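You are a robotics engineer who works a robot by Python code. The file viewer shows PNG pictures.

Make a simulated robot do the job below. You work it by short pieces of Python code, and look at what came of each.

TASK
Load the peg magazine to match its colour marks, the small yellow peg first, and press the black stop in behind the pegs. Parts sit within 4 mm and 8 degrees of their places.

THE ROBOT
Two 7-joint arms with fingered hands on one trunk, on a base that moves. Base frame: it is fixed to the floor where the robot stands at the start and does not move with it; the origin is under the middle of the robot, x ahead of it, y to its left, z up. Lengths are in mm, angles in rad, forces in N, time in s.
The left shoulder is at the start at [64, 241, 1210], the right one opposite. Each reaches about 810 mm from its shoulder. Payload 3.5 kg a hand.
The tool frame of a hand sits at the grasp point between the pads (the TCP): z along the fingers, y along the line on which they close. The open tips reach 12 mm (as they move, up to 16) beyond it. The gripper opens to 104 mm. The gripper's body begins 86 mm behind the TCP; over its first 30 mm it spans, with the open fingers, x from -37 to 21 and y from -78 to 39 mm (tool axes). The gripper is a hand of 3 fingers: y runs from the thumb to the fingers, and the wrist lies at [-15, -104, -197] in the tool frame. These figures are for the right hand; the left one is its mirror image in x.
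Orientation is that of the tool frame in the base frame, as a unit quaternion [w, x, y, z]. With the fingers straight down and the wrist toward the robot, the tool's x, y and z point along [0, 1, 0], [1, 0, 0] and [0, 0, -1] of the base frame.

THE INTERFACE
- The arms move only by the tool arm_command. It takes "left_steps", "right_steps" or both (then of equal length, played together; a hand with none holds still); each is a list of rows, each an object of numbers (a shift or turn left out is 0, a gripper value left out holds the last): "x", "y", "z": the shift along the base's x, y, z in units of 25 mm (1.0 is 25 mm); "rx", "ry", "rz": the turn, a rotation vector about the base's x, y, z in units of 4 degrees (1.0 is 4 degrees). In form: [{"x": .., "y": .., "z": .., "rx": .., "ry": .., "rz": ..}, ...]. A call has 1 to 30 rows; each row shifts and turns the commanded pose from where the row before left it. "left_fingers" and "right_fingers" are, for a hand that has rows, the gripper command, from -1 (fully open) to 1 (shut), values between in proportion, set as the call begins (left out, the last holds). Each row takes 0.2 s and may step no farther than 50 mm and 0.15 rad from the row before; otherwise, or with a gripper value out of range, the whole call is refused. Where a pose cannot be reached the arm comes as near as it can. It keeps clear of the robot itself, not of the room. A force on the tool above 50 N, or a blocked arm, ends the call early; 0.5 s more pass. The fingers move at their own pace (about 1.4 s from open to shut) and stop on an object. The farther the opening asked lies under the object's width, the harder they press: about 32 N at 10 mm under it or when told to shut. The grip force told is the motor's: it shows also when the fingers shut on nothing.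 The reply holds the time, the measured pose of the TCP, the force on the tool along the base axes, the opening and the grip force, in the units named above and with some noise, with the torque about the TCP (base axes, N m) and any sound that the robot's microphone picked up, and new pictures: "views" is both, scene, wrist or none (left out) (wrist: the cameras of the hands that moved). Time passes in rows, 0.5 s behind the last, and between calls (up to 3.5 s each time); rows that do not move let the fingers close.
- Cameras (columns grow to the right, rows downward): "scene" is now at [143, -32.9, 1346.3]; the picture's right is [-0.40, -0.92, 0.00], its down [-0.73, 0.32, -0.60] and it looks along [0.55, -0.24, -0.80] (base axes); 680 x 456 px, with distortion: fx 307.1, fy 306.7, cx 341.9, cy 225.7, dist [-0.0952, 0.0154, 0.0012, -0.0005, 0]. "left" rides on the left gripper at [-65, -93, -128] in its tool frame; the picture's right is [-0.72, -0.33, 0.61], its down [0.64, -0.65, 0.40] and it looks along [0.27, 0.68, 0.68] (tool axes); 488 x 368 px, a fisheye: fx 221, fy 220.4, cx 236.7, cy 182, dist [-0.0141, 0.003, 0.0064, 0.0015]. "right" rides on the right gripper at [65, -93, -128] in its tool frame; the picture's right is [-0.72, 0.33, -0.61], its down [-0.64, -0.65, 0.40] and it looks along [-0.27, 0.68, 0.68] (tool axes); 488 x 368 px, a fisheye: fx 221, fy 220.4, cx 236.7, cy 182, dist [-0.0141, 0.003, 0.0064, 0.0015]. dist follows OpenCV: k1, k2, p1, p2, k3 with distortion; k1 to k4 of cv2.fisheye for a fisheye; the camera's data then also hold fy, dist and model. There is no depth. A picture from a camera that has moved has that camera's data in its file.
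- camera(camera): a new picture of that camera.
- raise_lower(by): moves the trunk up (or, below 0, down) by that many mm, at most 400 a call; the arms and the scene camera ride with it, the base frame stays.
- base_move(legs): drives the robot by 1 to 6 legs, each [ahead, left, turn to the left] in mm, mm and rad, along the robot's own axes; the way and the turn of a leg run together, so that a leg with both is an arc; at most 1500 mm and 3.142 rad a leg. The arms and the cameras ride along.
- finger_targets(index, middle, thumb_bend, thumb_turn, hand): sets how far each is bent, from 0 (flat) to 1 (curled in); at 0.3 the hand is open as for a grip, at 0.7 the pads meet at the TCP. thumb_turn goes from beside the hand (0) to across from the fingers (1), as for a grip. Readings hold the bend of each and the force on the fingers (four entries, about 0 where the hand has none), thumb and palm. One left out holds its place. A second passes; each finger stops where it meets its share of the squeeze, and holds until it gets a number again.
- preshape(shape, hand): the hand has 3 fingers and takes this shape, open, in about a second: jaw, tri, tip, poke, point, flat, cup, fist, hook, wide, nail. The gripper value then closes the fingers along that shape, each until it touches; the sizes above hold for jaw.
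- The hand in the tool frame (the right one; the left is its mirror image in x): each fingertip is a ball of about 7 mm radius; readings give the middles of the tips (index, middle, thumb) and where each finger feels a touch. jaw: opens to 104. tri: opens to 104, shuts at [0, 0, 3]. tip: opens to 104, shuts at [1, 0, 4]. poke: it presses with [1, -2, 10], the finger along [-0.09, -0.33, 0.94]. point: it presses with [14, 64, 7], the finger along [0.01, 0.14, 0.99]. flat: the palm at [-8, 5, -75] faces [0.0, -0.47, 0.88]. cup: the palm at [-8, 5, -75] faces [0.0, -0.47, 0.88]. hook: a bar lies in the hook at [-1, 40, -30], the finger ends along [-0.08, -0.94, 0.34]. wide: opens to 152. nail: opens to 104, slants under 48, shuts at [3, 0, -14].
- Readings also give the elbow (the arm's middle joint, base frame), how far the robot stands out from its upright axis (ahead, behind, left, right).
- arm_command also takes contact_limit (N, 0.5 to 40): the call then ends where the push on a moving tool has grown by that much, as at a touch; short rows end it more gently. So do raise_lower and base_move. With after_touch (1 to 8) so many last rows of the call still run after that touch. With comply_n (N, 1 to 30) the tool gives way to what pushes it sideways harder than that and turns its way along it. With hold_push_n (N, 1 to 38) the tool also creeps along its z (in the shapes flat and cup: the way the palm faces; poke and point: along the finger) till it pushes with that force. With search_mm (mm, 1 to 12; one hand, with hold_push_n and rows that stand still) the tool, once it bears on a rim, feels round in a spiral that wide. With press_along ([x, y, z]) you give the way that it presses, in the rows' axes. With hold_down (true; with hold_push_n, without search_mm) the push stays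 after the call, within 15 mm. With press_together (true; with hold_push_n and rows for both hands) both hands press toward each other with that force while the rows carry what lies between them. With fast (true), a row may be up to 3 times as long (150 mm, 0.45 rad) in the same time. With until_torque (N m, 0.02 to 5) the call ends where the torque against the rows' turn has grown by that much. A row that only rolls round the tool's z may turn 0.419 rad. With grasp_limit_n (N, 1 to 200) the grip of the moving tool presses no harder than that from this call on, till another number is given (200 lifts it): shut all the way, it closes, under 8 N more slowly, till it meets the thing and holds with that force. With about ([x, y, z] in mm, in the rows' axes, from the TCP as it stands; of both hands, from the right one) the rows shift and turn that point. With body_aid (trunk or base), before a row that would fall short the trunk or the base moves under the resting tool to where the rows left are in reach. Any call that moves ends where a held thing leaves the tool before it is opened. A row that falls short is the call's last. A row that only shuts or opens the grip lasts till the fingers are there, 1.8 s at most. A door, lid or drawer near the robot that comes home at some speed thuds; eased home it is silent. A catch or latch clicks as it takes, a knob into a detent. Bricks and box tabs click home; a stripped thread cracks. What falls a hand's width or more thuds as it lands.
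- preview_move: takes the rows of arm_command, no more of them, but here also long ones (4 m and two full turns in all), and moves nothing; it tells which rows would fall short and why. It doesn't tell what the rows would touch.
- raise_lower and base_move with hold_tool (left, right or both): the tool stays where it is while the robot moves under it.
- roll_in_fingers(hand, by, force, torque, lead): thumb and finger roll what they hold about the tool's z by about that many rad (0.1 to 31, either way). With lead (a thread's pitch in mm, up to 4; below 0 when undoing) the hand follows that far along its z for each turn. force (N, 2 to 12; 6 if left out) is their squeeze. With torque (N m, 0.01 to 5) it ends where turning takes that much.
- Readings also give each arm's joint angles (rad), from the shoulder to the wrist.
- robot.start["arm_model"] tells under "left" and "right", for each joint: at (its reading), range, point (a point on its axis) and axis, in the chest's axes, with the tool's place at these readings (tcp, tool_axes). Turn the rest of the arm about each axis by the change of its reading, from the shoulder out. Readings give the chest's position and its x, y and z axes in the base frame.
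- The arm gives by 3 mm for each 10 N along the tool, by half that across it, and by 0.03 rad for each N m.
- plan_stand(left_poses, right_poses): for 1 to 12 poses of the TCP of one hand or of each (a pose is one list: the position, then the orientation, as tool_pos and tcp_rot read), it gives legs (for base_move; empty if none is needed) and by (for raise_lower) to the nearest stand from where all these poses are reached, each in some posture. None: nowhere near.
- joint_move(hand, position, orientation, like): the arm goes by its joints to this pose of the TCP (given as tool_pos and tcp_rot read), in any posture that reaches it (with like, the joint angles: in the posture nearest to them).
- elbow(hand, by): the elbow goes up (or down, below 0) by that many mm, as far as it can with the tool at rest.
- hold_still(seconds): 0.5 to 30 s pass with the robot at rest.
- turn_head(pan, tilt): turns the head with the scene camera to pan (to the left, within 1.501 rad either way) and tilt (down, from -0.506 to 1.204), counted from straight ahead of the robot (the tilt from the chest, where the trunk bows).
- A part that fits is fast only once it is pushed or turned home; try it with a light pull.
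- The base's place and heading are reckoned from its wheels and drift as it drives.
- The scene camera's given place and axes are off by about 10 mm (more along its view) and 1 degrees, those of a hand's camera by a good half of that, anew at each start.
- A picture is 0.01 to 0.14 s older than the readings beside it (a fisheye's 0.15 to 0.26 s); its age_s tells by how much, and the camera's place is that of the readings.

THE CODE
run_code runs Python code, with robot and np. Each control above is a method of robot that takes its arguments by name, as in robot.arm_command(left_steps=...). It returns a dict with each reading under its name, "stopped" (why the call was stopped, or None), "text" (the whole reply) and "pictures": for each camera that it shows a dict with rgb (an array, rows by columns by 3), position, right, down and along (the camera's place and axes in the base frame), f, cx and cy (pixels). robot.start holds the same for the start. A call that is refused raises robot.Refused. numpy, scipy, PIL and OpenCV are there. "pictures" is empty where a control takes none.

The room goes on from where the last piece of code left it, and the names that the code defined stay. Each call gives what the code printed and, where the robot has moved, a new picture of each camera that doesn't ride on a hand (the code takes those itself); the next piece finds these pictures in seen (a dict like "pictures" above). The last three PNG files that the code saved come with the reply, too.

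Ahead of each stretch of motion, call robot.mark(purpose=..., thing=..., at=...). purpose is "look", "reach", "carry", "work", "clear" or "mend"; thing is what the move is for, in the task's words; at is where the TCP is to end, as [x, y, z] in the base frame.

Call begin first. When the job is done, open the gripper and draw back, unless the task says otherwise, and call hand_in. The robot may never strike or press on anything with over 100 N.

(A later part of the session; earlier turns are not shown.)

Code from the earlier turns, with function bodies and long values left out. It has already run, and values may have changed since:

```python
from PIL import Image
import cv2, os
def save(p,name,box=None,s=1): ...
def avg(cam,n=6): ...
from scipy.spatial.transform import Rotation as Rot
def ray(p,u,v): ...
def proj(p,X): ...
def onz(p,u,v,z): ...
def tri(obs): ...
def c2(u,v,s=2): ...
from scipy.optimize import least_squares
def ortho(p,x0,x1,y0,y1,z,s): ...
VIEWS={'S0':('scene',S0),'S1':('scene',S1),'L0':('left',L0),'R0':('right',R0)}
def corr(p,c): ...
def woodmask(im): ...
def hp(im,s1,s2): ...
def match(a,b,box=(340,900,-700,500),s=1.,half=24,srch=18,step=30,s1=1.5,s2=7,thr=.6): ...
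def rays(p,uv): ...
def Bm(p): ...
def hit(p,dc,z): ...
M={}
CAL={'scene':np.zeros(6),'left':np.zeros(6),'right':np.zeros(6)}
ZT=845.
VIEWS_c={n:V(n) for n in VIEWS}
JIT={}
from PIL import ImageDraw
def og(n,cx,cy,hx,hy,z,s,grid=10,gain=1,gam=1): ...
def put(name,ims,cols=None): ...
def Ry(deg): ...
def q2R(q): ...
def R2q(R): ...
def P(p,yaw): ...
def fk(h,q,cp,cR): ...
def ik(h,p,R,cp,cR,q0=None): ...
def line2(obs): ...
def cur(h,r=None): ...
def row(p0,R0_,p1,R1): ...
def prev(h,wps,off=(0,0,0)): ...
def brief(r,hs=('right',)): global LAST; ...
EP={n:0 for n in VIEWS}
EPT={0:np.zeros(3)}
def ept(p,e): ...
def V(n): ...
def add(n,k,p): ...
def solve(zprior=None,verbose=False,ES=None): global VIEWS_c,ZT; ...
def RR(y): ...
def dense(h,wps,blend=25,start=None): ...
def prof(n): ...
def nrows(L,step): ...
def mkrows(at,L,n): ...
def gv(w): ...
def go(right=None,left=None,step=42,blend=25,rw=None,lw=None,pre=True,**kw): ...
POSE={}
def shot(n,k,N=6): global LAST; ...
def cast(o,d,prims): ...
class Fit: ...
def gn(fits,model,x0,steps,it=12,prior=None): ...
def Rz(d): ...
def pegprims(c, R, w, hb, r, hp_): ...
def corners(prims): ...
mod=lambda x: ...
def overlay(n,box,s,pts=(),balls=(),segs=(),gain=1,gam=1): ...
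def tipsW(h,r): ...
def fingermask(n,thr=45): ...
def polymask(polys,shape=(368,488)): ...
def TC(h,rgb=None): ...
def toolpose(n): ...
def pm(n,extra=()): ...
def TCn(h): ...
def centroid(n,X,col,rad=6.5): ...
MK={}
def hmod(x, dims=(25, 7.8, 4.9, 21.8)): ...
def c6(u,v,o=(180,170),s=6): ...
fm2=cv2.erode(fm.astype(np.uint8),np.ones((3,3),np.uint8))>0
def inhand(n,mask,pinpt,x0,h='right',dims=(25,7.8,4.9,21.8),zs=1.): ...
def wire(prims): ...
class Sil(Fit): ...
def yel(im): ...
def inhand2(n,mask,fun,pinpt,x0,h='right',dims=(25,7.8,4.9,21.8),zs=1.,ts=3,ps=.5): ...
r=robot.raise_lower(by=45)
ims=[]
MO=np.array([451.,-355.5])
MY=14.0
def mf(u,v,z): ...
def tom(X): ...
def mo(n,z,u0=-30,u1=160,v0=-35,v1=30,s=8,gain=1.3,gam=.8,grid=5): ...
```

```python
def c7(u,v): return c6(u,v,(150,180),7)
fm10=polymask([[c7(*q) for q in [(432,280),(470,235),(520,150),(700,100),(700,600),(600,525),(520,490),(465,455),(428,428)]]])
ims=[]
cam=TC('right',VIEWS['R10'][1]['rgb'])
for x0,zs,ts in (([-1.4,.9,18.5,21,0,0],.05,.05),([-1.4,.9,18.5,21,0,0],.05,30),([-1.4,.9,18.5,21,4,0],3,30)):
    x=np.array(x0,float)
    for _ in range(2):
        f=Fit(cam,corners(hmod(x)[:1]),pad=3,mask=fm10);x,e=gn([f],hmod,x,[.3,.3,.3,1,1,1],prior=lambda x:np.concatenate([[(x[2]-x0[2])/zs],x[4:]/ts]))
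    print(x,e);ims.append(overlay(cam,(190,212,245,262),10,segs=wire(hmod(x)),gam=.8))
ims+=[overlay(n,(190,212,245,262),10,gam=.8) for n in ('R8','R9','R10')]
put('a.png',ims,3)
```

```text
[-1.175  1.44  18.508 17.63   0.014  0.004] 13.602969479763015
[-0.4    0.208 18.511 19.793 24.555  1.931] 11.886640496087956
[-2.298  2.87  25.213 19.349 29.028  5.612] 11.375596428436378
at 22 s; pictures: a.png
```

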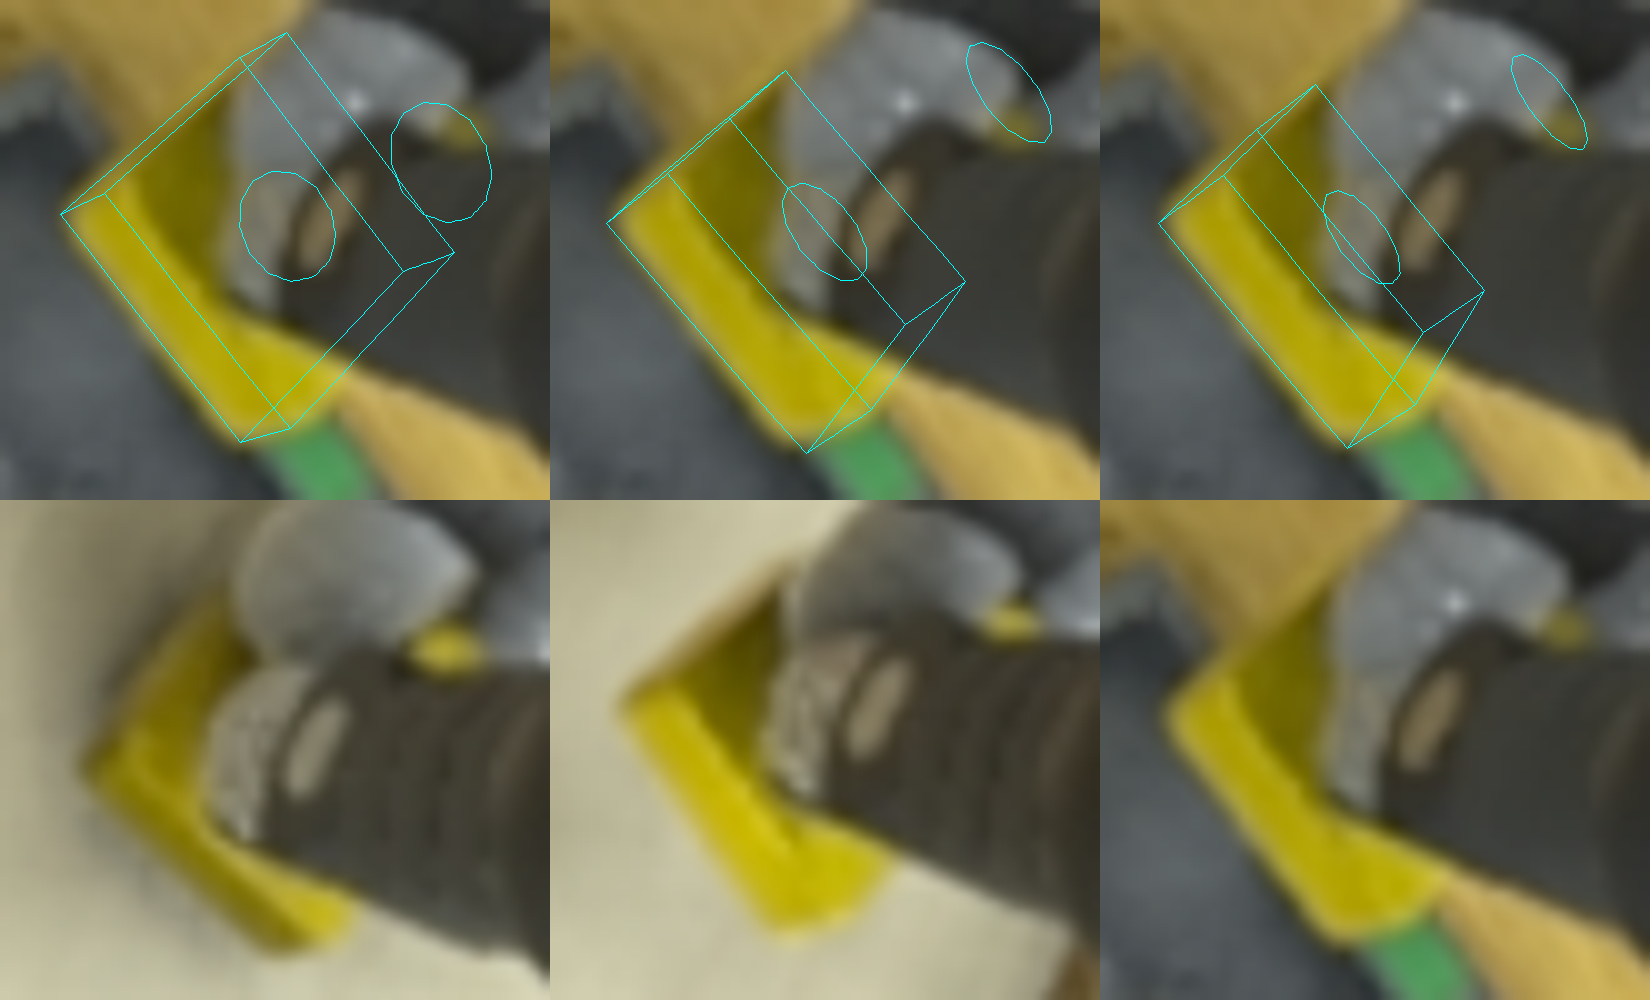

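```python
BAY=(2.3,1.4);MY=14.1
def target(n,xh,u,v,zfoot,dyaw=0):
    # tool pose (in readings) that puts the held foot's top centre at (u,v,zfoot), square to the magazine
    h=VIEWS[n][0];pc,Rc=toolpose(n);pr,Rr=cur(h,POSE[n])
    yc=np.degrees(np.arctan2(Rc[1,1],Rc[0,1]));yr=np.degrees(np.arctan2(Rr[1,1],Rr[0,1]))
    pegyaw=yc-xh[3];d=(MY+dyaw-pegyaw+45)%90-45
    Rn=Ry(yr+d);Rcn=Rn@Rr.T@Rc
    pn=mf(u,v,zfoot)-Rcn@np.array(xh[:3]);print('peg now',tom(pc+Rc@np.array(xh[:3])),'yaw %.1f turn %.1f'%(pegyaw,d),'cam-read',pc-pr)
    return pr+(pn-pc),yr+d
xh=np.array([-1.2,1.2,18.5,19.6,0,0])
tg,yw=target('R10',xh,*BAY,838+7.8);print(tg,yw)
robot.mark(purpose='carry',thing='small yellow peg',at=[float(a) for a in tg])
go(right=[(tg,yw)],step=10)
shot('R11','right');shot('S10','scene')
put('a.png',[overlay('R11',(170,190,280,300),8,gam=.8),overlay('S10',(365,215,420,270),16,gam=.8)])
put('b.png',[mo('R11',838,u1=70,s=12)])
```

```text
peg now [  6.535   4.364 867.295] yaw 16.2 turn -2.1 cam-read [ 1.417 -0.655  1.389]
[ 449.82  -356.387  862.909] 34.036624320359465
rows 4
t 23.3 stopped: None
right [ 449.2 -354.3  862.8] yaw 33.95 z [-0.005  0.003 -1.   ] F [-0.9, 0.5, -0.4] T [-0.01, 0.0, 0.01] w 1.1 gf 14.1 
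  tips [[5.6, -0.1, 0.0], [-10.8, 7.9, 4.3], [0.9, -7.0, 1.9]] ff [0.0, 11.6, 0.1, 0.0, 12.2, 0.0] q [-0.138, 0.806, -0.199, 2.255, 0.707, -1.073, 0.012] elbow [132.6, -567.6, 1038.6]
  > right_touch: [-, [-7.4, 6.7, 3.5], [-0.2, -1.9, 2.8]]
  > right joints allow a turn about the tool's z of: [1.571, -3.84]
at 23 s; pictures: scene, a.png, b.png
```

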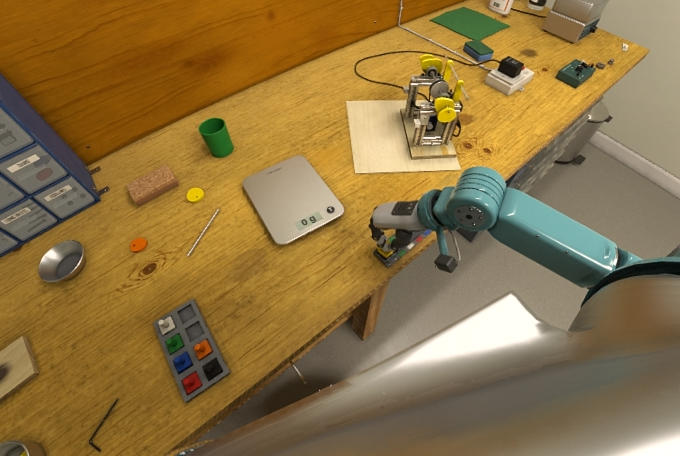

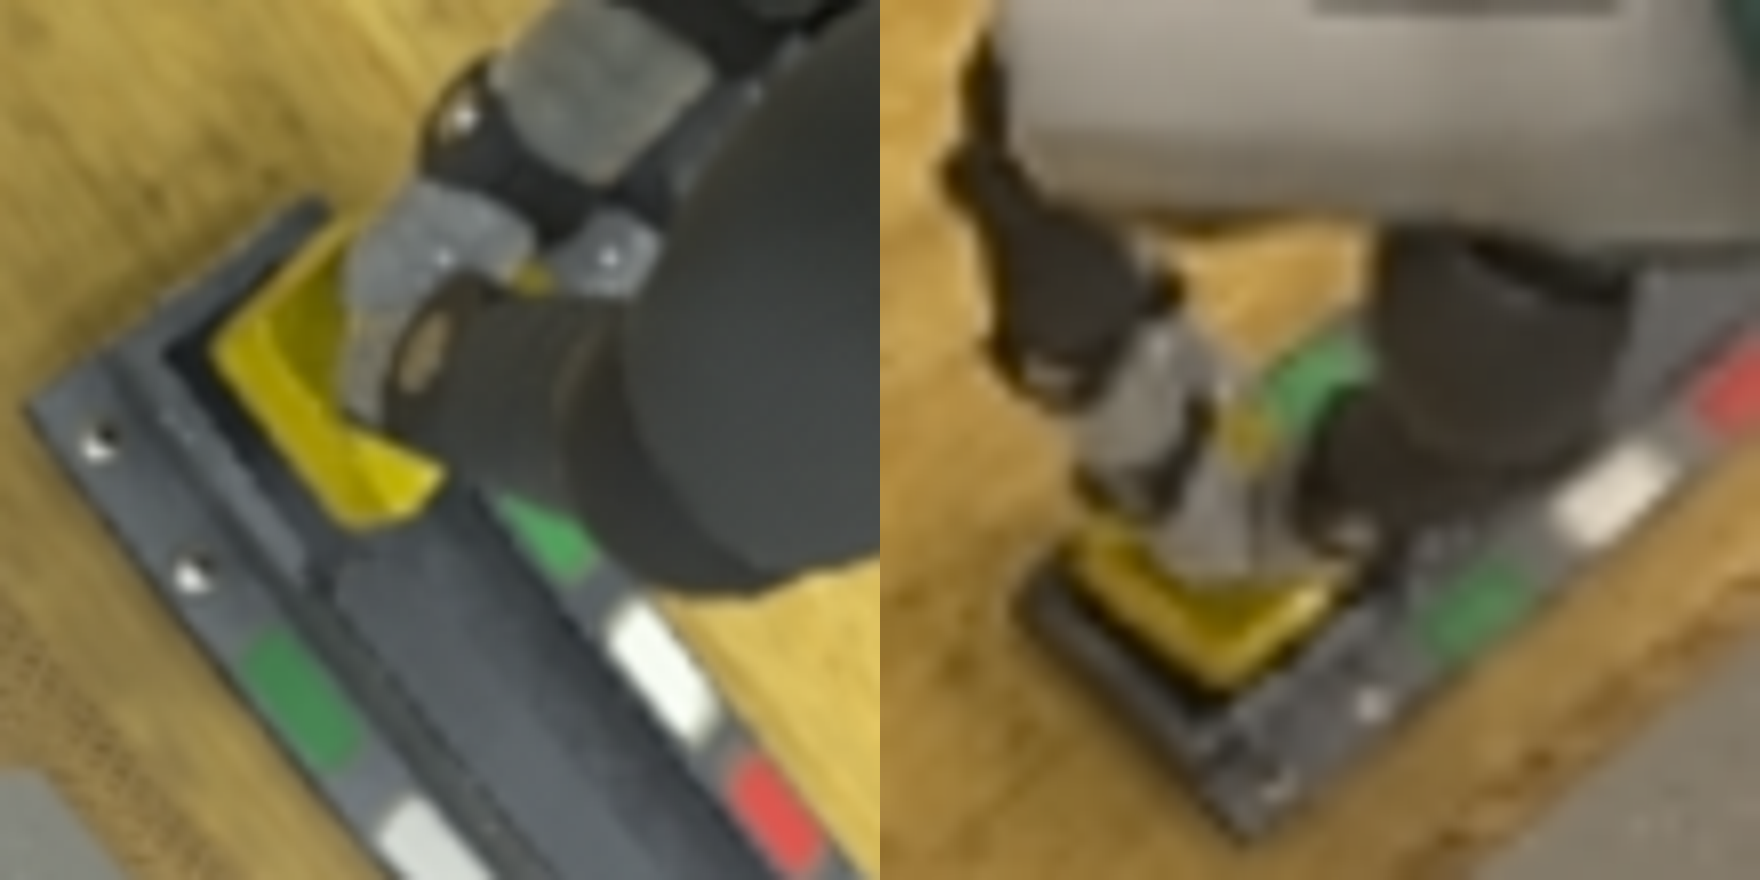

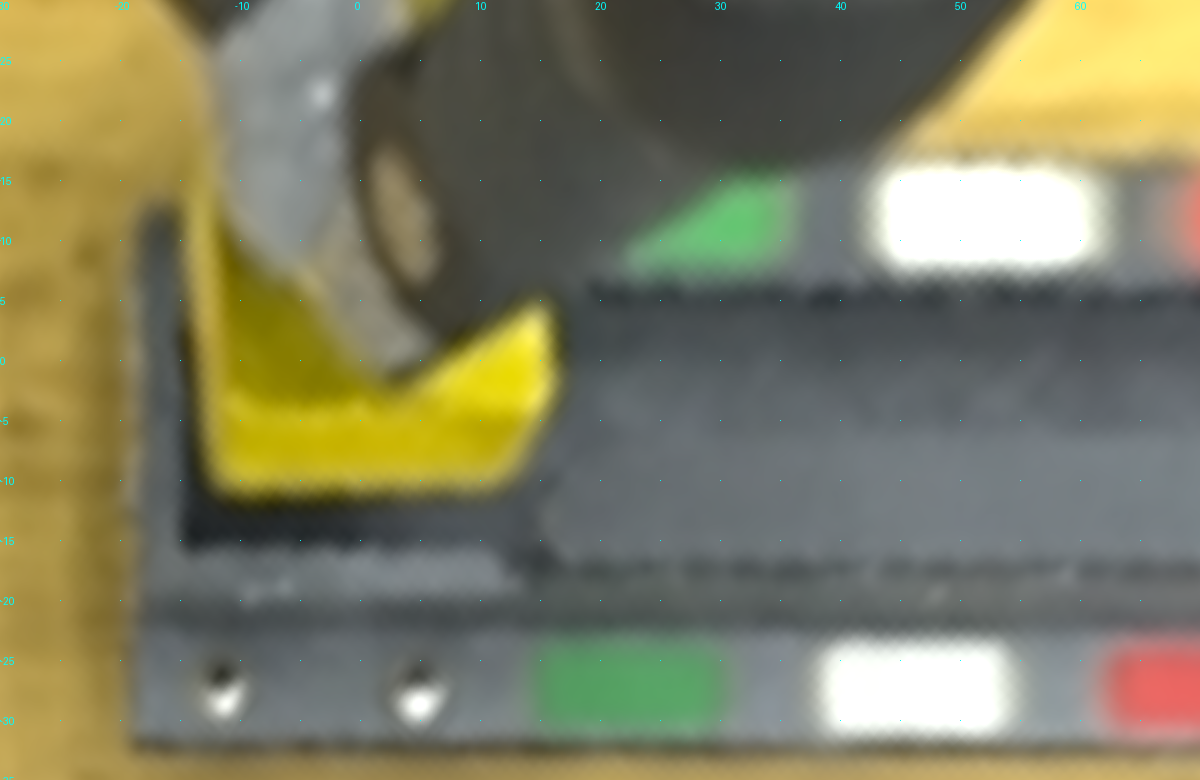

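```python
for k in [('R11','R10'),('R11','S7'),('R11','S10')]: M[k]=match(*k,box=(380,700,-520,-50),srch=6,s1=1.5,s2=8,half=16,step=20)
M['S10','S7']=match('S10','S7',srch=4,s1=2,s2=9,step=60)
solve();print(JIT['R11'])
def zoom(n,box,s,segs=(),gam=.8,pts=()):
    a=overlay(n,box,s,segs=segs,gam=gam,pts=pts);im=Image.fromarray(a);d=ImageDraw.Draw(im)
    for u in range(box[0],box[2]):
        if u%5==0: d.text(((u+.5-box[0])*s-8,0),str(u),fill=(0,255,255))
        for v in range(box[1],box[3]):
            if u%5==0 and v%5==0: d.point(((u+.5-box[0])*s,(v+.5-box[1])*s),fill=(255,0,255))
    for v in range(box[1],box[3]):
        if v%5==0: d.text((0,(v+.5-box[1])*s-5),str(v),fill=(0,255,255))
    return np.array(im)
put('a.png',[zoom('R11',(190,212,245,262),16),zoom('S10',(372,236,399,261),32)])
```

```text
{'scene': array([ 7.268,  0.59 , -3.65 , -0.019, -0.015,  0.002]), 'left': array([-5.214,  1.024,  3.634,  0.001,  0.001, -0.   ]), 'right': array([ 5.573, -4.008, -1.601, -0.001, -0.009,  0.001])} ZT 819.9 {0: array([ 1.223, -1.845, -0.   ]), 1: array([-0.949, -1.625, -0.001])} 
sd [0.357 0.451 0.59  0.001 0.001 0.001 0.422 0.408 0.698 0.001 0.001 0.001
 0.431 0.313 0.606 0.001 0.001 0.001 0.743]
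[ 0.836  0.638 -1.271  0.001  0.    -0.001]
at 23 s; pictures: a.png
```

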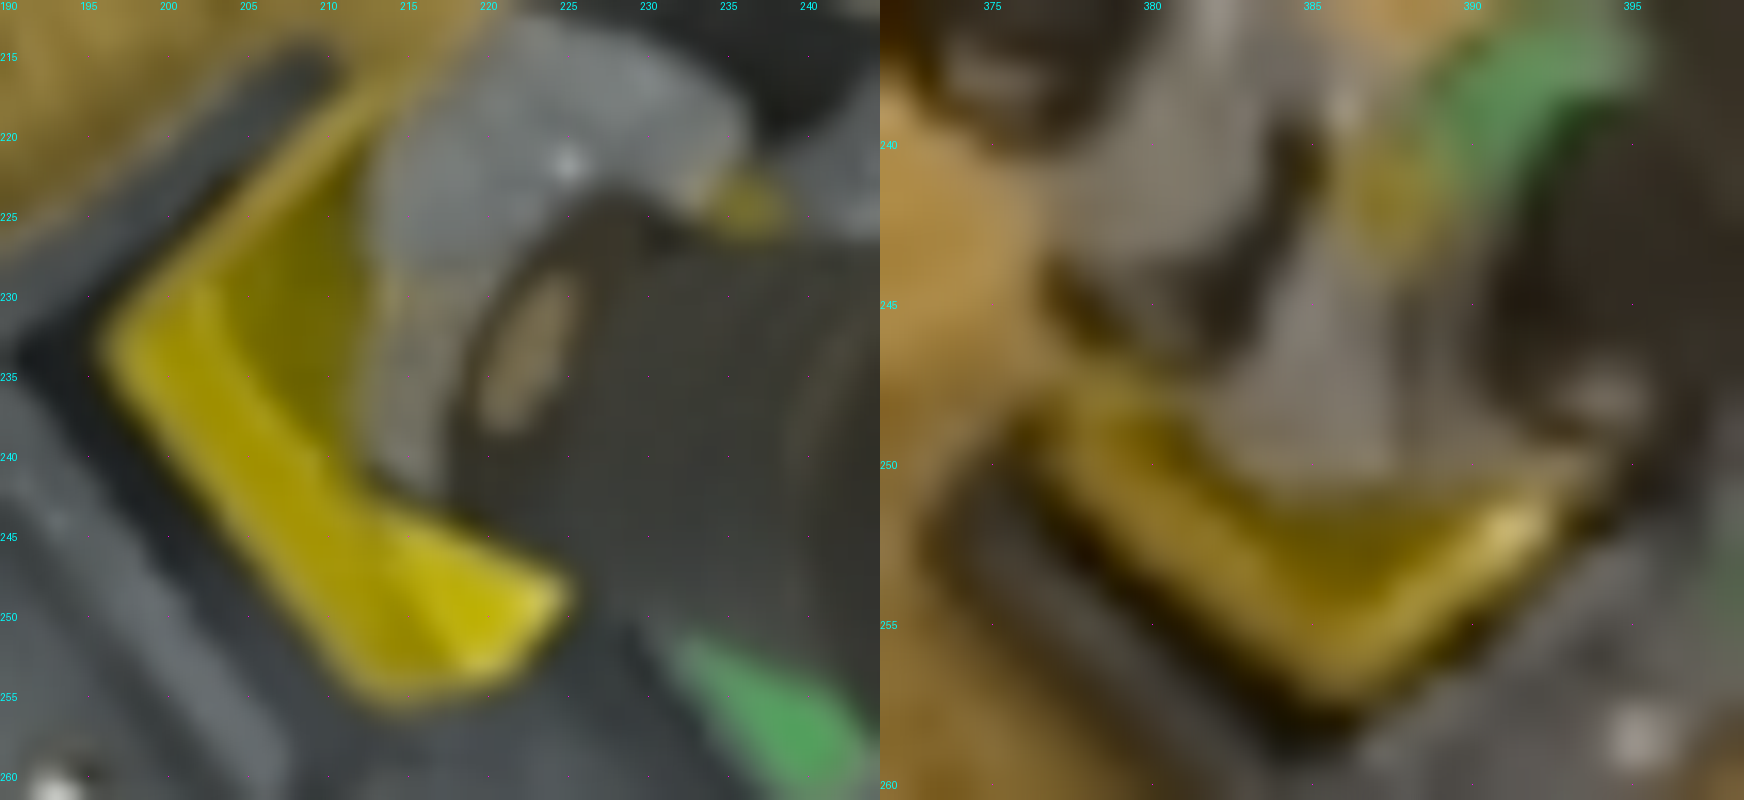

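```python
def wmod(x,dims=(25.3,8,4.9,22)):  # magazine frame: u,v,z of foot top, yaw, tilt about u, tilt about v (deg)
    Rm=Rz(MY-90);R=Rm@Rot.from_rotvec(np.radians([x[4],x[5],0])).as_matrix()@Rz(x[3])
    return pegprims(mf(*x[:3]),R,*dims)
EDG={'nb':((-1,-1,-1),(1,-1,-1)),'nt':((-1,-1,1),(1,-1,1)),'lb':((-1,-1,-1),(-1,1,-1)),'lt':((-1,-1,1),(-1,1,1)),'rt':((1,-1,1),(1,1,1)),'rv':((1,-1,-1),(1,-1,1)),'ft':((-1,1,1),(1,1,1)),'rb':((1,-1,-1),(1,1,-1)),'lv':((-1,-1,-1),(-1,-1,1))}
def edgefit(obs,x0,dims=(25.3,8,4.9,22),pri=None,pts=()):
    def f(x):
        pr=wmod(x,dims);_,c,R,h=pr[0];o=[]
        for n,e,uvs,sg in obs:
            p=V(n);a,b=[c+R@(h*s) for s in EDG[e]];nn=np.cross(a-p['position'],b-p['position']);nn/=np.linalg.norm(nn)
            o+=list((rays(p,np.array(uvs))@Bm(p).T)@nn*p['f']/sg)
        for n,uv,sg in pts: o+=list((proj(V(n),pr[1][1]+R[:,2]*dims[3]/2)[0]-uv)/sg)
        if pri: o+=list(pri(x))
        return np.array(o)
    s=least_squares(f,x0,diff_step=None,x_scale=1);print(s.x,'sd',np.sqrt(np.diag(np.linalg.inv(s.jac.T@s.jac))),'res',s.fun.round(1));return s.x
obs=[('R11','nb',[(197,236),(211.5,254.2)],.4),('R11','nt',[(202.3,230.5),(218.3,252)],.6),('R11','lb',[(197,230.3),(211,217.5)],.4),('R11','lt',[(202.8,228.6),(211.5,220)],.6),('R11','rt',[(222,253.3),(225.2,249.2)],.4),('R11','rv',[(215,255.9),(220,254.6)],.5),
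('S10','lb',[(377,251.2),(384.5,257)],.4),('S10','nb',[(387.3,257),(393.5,251.5)],.4),('S10','lt',[(378.5,250.2),(385,254.7)],.6),('S10','nt',[(387.5,254.7),(392,251)],.6)]
xw=edgefit(obs,[2,1,846,0,0,0])
pc,Rc=toolpose('R11');pr=wmod(xw);print('pin axis in tool',Rc.T@pr[0][2][:,2],'foot top in tool',Rc.T@(mf(*xw[:3])-pc),'pin top',Rc.T@(mf(*xw[:3])+pr[0][2][:,2]*22-pc))
put('a.png',[zoom('R11',(190,212,245,262),16,wire(pr)),zoom('S10',(372,236,399,261),32,wire(pr))])
```

```text
[  0.389  -0.501 848.893   2.762 -15.674   0.254] sd [0.298 0.659 1.239 0.935 2.873 1.466] res [ 0.3  0.1 -0.4  0.7 -1.9  0.1  0.3  0.6  1.7  2.2 -1.2  0.4 -1.2 -2.4
 -0.6 -0.7 -1.1 -1.1  0.5  0.7]
pin axis in tool [-0.093  0.252 -0.963] foot top in tool [-0.055 -0.508 16.601] pin top [-2.092  5.029 -4.593]
at 23 s; pictures: a.png
```

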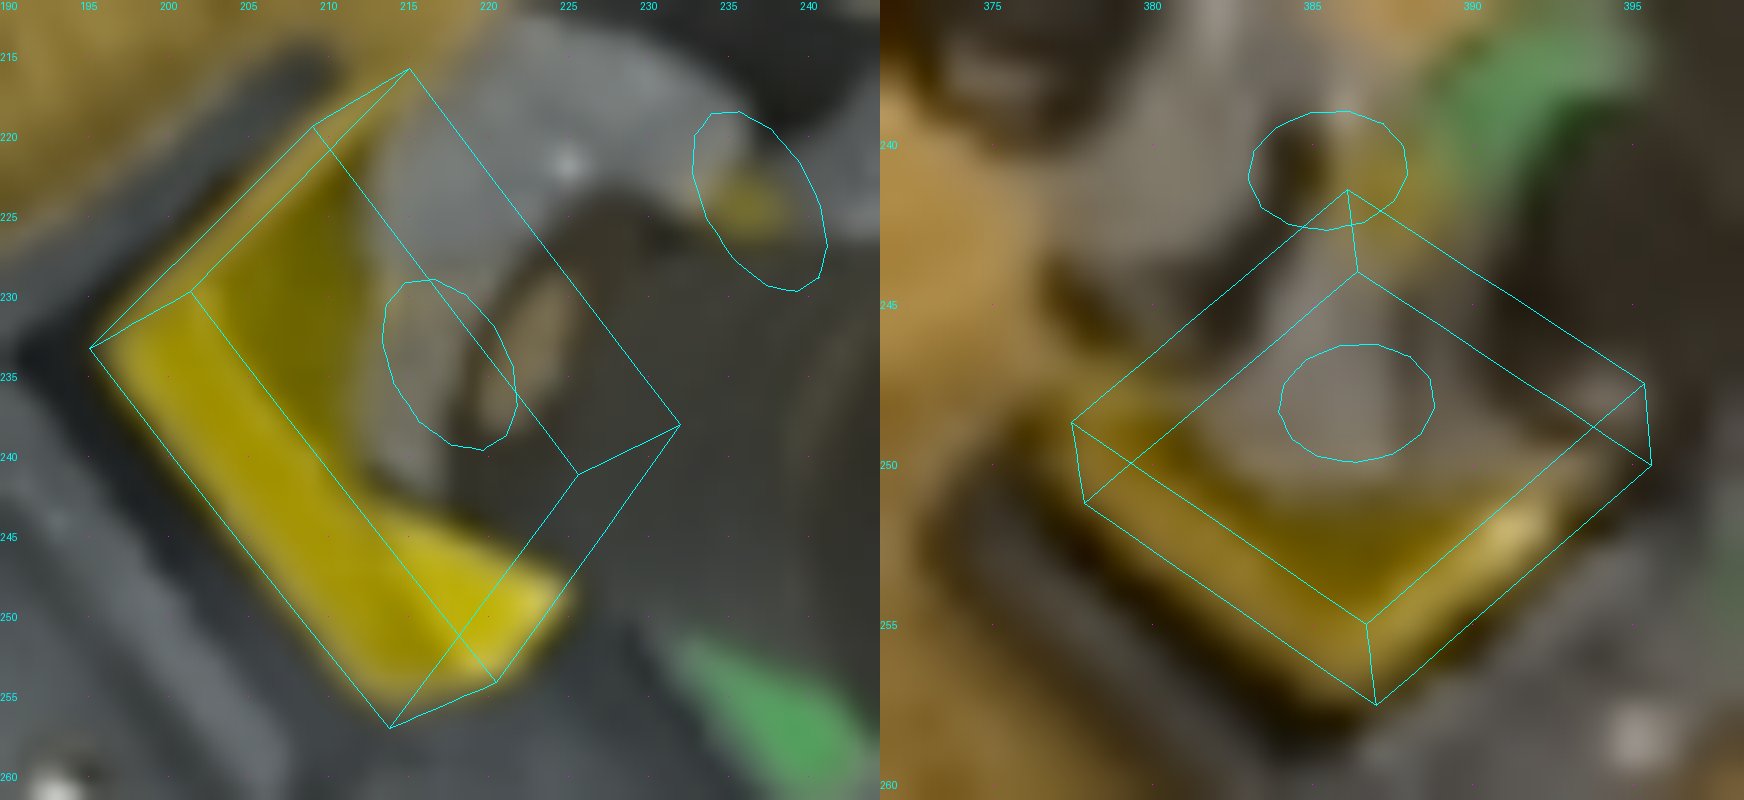

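```python
def align(n,xw,u,v,z,h='right'):
    _,_,Rp,_=wmod(xw)[0];c=mf(*xw[:3]);Rt=Rz(MY-90);D=Rt@Rp.T;pr,Rr=cur(h)
    return mf(u,v,z)+D@(pr-c),D@Rr
xw2=edgefit(obs,xw,pri=lambda x:[(x[4]+11)/3,(x[2]-847.3)/1.2])
tg,Rt=align('R11',xw2,*BAY,843);print(tg,Rt[:,2])
robot.mark(purpose='carry',thing='small yellow peg',at=[float(a) for a in tg])
go(right=[(tg,Rt)],step=25)
shot('R12','right');shot('S11','scene')
def reg(n,ref=('R10','S7'),box=(380,700,-520,-50)):
    # register one view to the table's grain, calibration fixed
    global VIEWS_c
    for it in range(2):
        ms=[m for a in ref for m in match(a,n,box=box,srch=5,s1=1.5,s2=8,half=16,step=20)]
        X=np.array([onz(V(m[0]),*m[2],ZT) for m in ms]);uv=np.array([m[3] for m in ms]);k,p=VIEWS[n];b=ept(corr(p,CAL[k]),EPT.get(EP[n]))
        def f(j):
            e=proj(corr(b,j),X)-uv;nn=np.linalg.norm(e,axis=1)[:,None]
            return np.concatenate([(e/.2/np.sqrt(np.sqrt(1+(nn/.3)**2))*min(1,np.sqrt(60/len(X)))).ravel(),j/[1,1,1,.004,.004,.004]])
        s=least_squares(f,np.zeros(6),x_scale=[1,1,1,.004,.004,.004]);JIT[n]=s.x;VIEWS_c[n]=V(n)
    print('reg',n,len(X),s.x,np.median(np.linalg.norm(proj(V(n),X)-uv,axis=1)).round(2))
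reg('R12');reg('S11')
xe=np.array([*BAY,843,0,0,0]);pr=wmod(xe)
u,v=proj(V('S11'),mf(*xe[:3]))[0].round().astype(int)
put('a.png',[zoom('R12',(190,212,245,262),16,wire(pr)),zoom('S11',(u-14,v-13,u+13,v+12),32,wire(pr))])
```

```text
[  0.538   0.001 848.274   3.209 -13.845   0.586] sd [0.237 0.501 0.849 0.877 2.017 1.481] res [ 0.2  0.2 -0.9  0.3 -2.2  0.   0.1  0.5  1.9  2.4 -0.9  0.4 -1.2 -2.3
 -0.2 -0.3 -1.1 -1.1  0.5  0.8 -0.9  0.8]
[ 447.689 -356.069  856.734] [ 0.232  0.038 -0.972]
rows 6
t 24.9 stopped: None
right [ 449.7 -355.9  858.3] yaw 31.21 z [ 0.235  0.035 -0.971] F [-0.1, -0.1, -0.3] T [-0.01, 0.01, 0.0] w 1.1 gf 14.3 
  tips [[5.6, -0.1, 0.0], [-10.8, 7.9, 4.3], [0.9, -7.0, 1.9]] ff [0.0, 11.6, 0.1, 0.0, 12.1, 0.0] q [-0.398, 0.723, -0.098, 2.288, 0.492, -0.742, -0.023] elbow [71.3, -552.7, 1040.3]
  > right_touch: [-, [-7.0, 5.4, 4.3], [-0.1, -2.2, 2.6]]
  > right joints allow a turn about the tool's z of: [0.873, -4.712]
reg R12 225 [-0.015 -0.224 -0.45   0.001 -0.002 -0.   ] 0.09
reg S11 268 [ 0.275 -0.305 -0.178 -0.001  0.001 -0.   ] 0.06
at 25 s; pictures: scene, a.png
```

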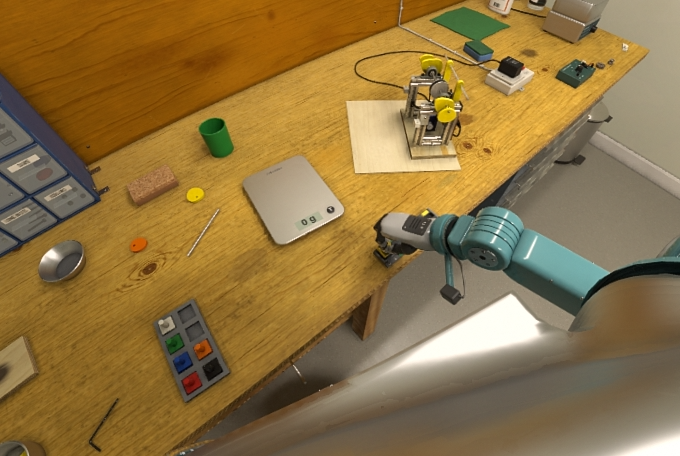

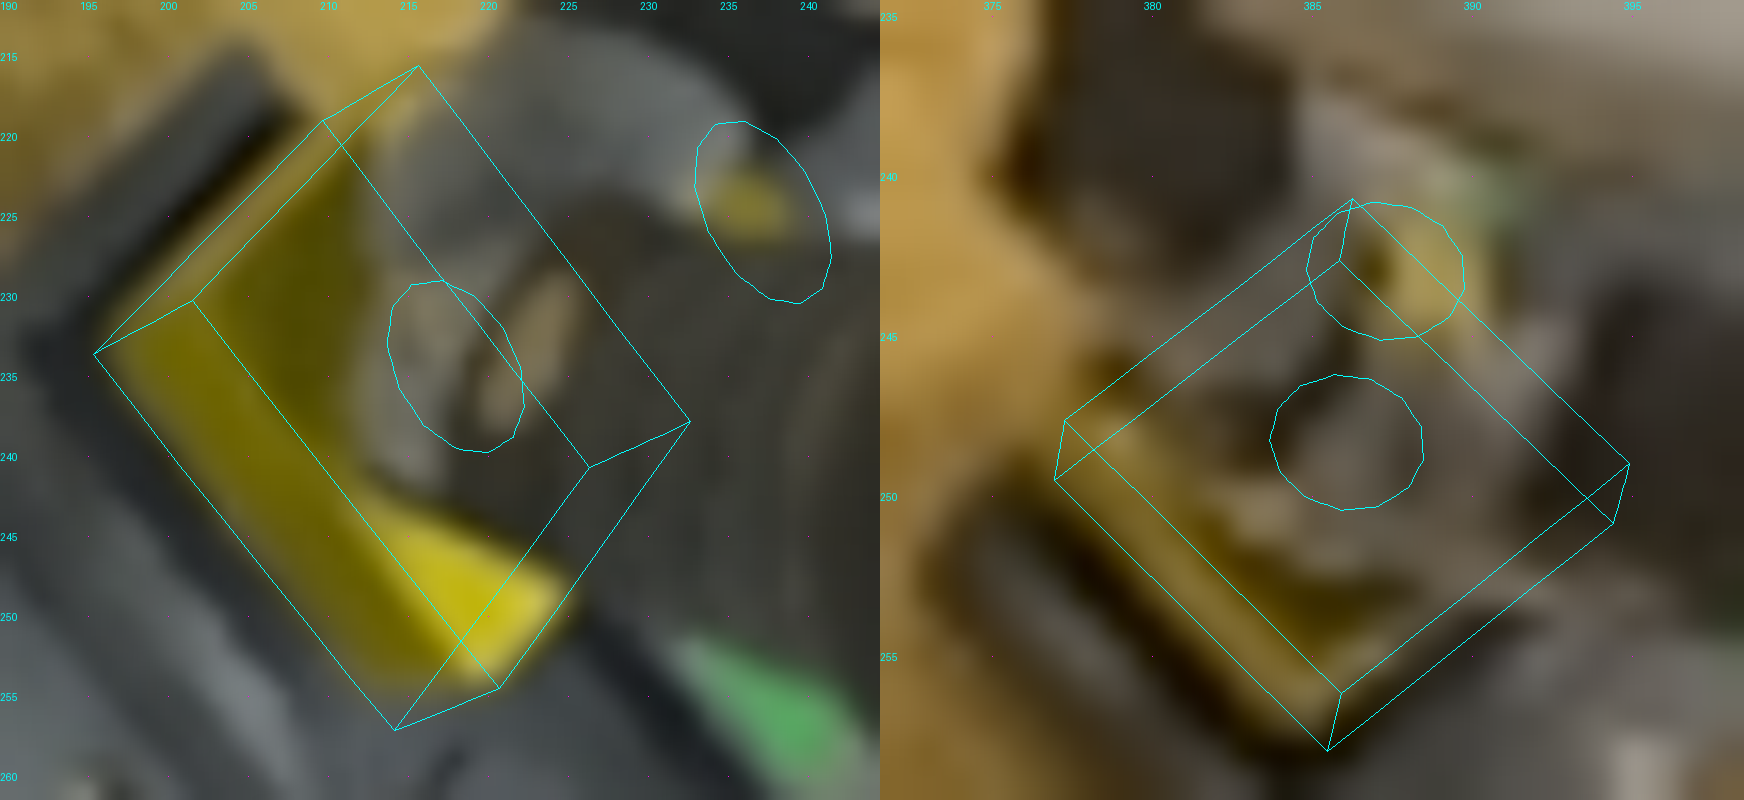

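```python
def st(d): return dict(x=float(d[0])/25,y=float(d[1])/25,z=float(d[2])/25)
robot.mark(purpose='carry',thing='small yellow peg',at=[449.7,-355.9,845.5])
r=robot.arm_command(right_steps=[st([0,0,-3])]*3+[st([0,0,-1.5])]*5,contact_limit=2.5);brief(r)
shot('R13','right');shot('S12','scene');reg('R13');reg('S12')
z=843-(858.3-cur('right')[0][2]);print(z)
xe=np.array([*BAY,z,0,0,0]);pr=wmod(xe)
u,v=proj(V('S12'),mf(*xe[:3]))[0].round().astype(int)
put('a.png',[zoom('R13',(190,212,245,262),16,wire(pr)),zoom('S12',(u-14,v-13,u+13,v+12),32,wire(pr))])
```

```text
t 26.0 stopped: stopped in row 3 (right hand): the force on the tool changed by as much as was asked; the commanded pose now lies on the row's line, as far along as the tool got
right [ 448.2 -357.2  854.5] yaw 31.21 z [ 0.235  0.035 -0.971] F [-1.7, -0.4, 0.2] T [-0.01, -0.02, -0.01] w 1.3 gf 14.0 
  tips [[5.6, -0.1, 0.0], [-11.4, 8.2, 3.9], [0.9, -7.0, 1.9]] ff [0.0, 12.6, 0.0, 0.0, 12.5, 0.0] q [-0.398, 0.719, -0.105, 2.278, 0.489, -0.733, -0.026] elbow [73.5, -551.9, 1038.4]
  > right_touch: [-, [-8.2, 5.4, 4.0], [-1.6, -1.5, 3.1]]
  > right joints allow a turn about the tool's z of: [0.873, -4.712]
  > stopped in row 3 (right hand): the force on the tool changed by as much as was asked; the commanded pose now lies on the row's line, as far along as the tool got
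reg R13 220 [-1.489  1.603 -0.816  0.001 -0.    -0.   ] 0.1
reg S12 272 [ 0.314 -0.276 -0.17  -0.001  0.001 -0.   ] 0.06
839.2
at 26 s; pictures: scene, a.png
```

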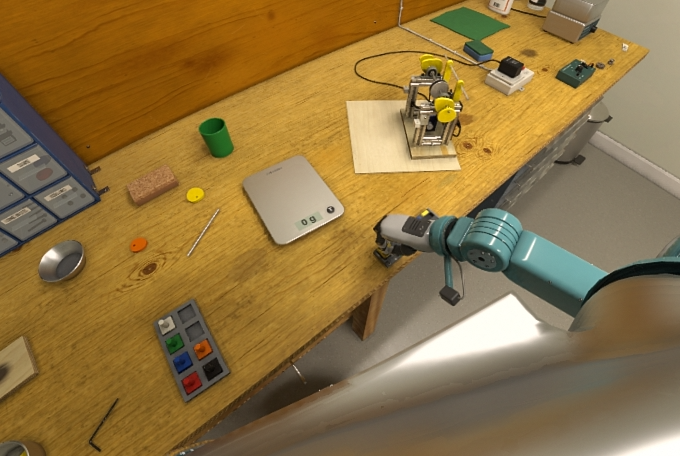

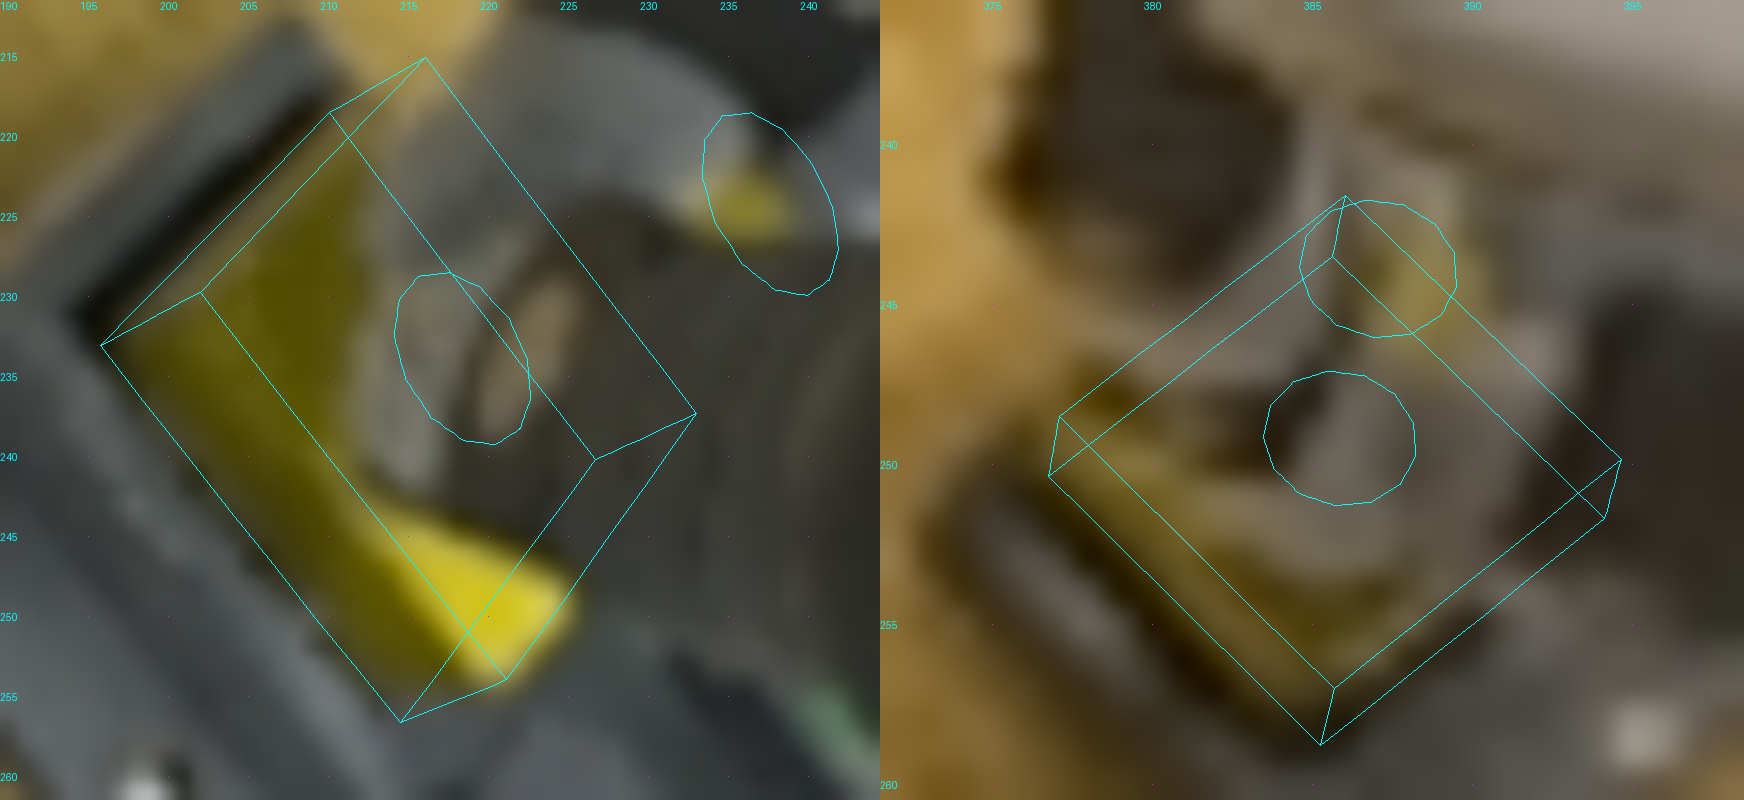

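```python
put('a.png',[mo(n,z,u0=-25,u1=40,v0=-30,v1=25,s=8,gain=1.8) for z in (831,) for n in ('R10','R11','R12','R13','S7','R1')],3)
put('b.png',[mo(n,835,u0=10,u1=160,v0=-30,v1=25,s=8,gain=1.6) for n in ('R11','R13')],1)
for n in ('R12','R13'): print(toolpose(n)[0],cur('right',POSE[n])[0])
```

```text
[ 449.486 -357.429  858.873] [ 449.7 -355.9  858.3]
[ 449.064 -357.622  854.75 ] [ 448.2 -357.2  854.5]
at 26 s; pictures: a.png, b.png
```

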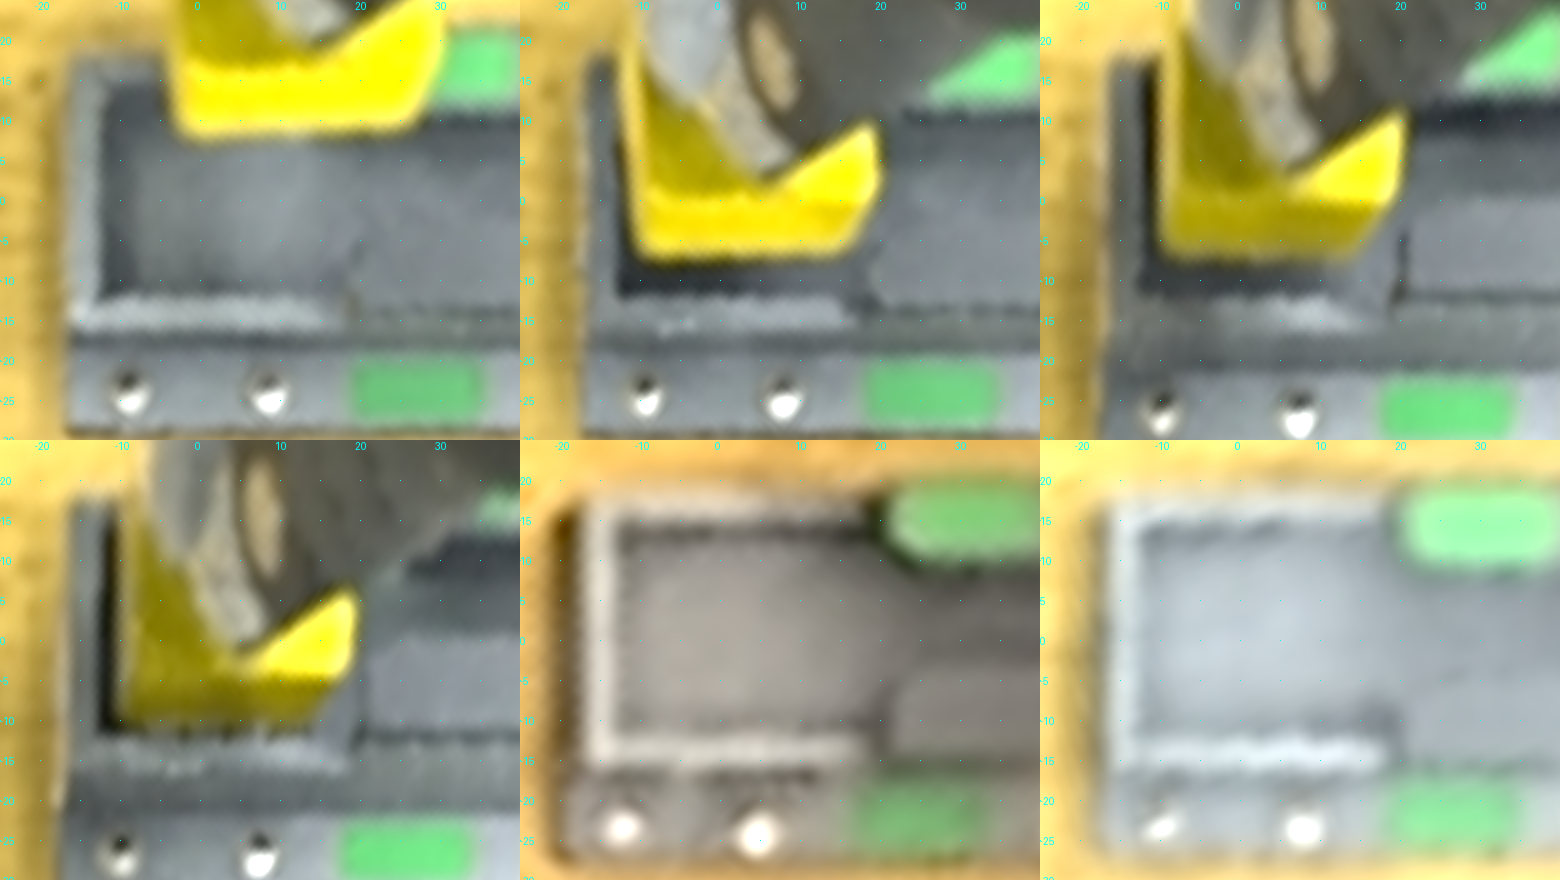

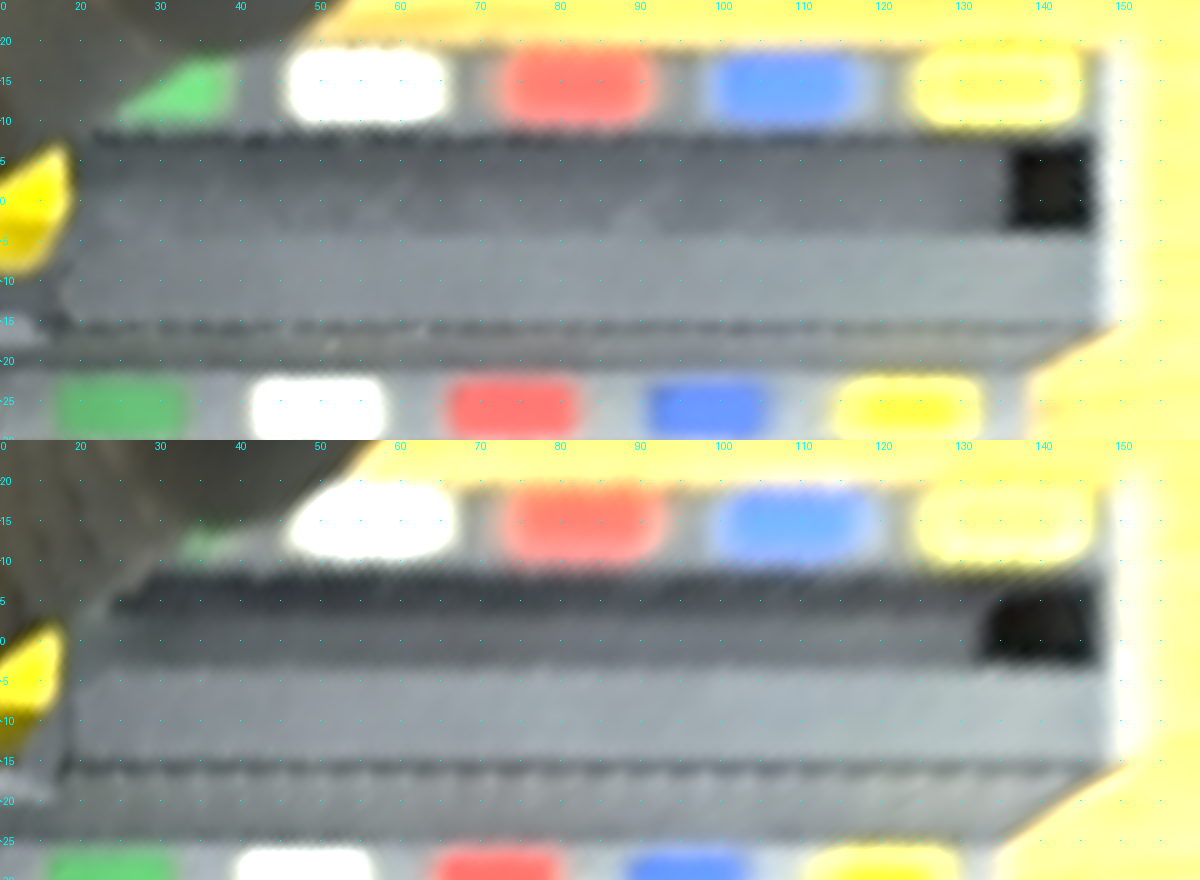

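```python
a=np.radians(MY);UU=np.array([np.sin(a),-np.cos(a),0]);VV=np.array([np.cos(a),np.sin(a),0]);ZZ=np.array([0,0,1.])
r=robot.arm_command(right_steps=[st(-.4*VV-1.2*ZZ)]+[st([0,0,-1.7])]*6,contact_limit=4);brief(r)
shot('R14','right');shot('S13','scene');reg('R14');reg('S13')
z=839.2-(854.75-toolpose('R14')[0][2]);print(z,toolpose('R14')[0])
xe=np.array([*BAY,z,0,0,0]);pr=wmod(xe)
u,v=proj(V('S13'),mf(*xe[:3]))[0].round().astype(int)
put('a.png',[zoom('R14',(190,212,245,262),16,wire(pr)),zoom('S13',(u-14,v-13,u+13,v+12),32,wire(pr))])
```

```text
t 27.4 stopped: stopped in row 4 (right hand): the force on the tool changed by as much as was asked; the commanded pose now lies on the row's line, as far along as the tool got
right [ 448.7 -356.1  853. ] yaw 31.17 z [ 0.236  0.032 -0.971] F [-0.8, 0.2, 2.6] T [0.0, -0.04, 0.0] w 0.3 gf 14.2 
  tips [[6.0, -0.8, 1.7], [-9.6, 7.7, 3.8], [0.5, -6.8, 2.9]] ff [8.0, 15.7, 0.0, 0.0, 13.4, 0.0] q [-0.4, 0.716, -0.106, 2.276, 0.483, -0.73, -0.028] elbow [72.9, -549.1, 1040.7]
  > right_touch: [[1.9, -1.3, 1.4], [-6.9, 4.8, 5.8], [-0.3, -3.1, 3.7]]
  > right joints allow a turn about the tool's z of: [0.873, -4.712]
  > stopped in row 4 (right hand): the force on the tool changed by as much as was asked; the commanded pose now lies on the row's line, as far along as the tool got
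reg R14 222 [-0.848  0.689  0.142  0.001  0.001 -0.001] 0.09
reg S13 272 [ 0.241 -0.294 -0.216 -0.001  0.001 -0.   ] 0.05
838.361144019312 [ 448.963 -357.254  853.911]
at 27 s; pictures: scene, a.png
```

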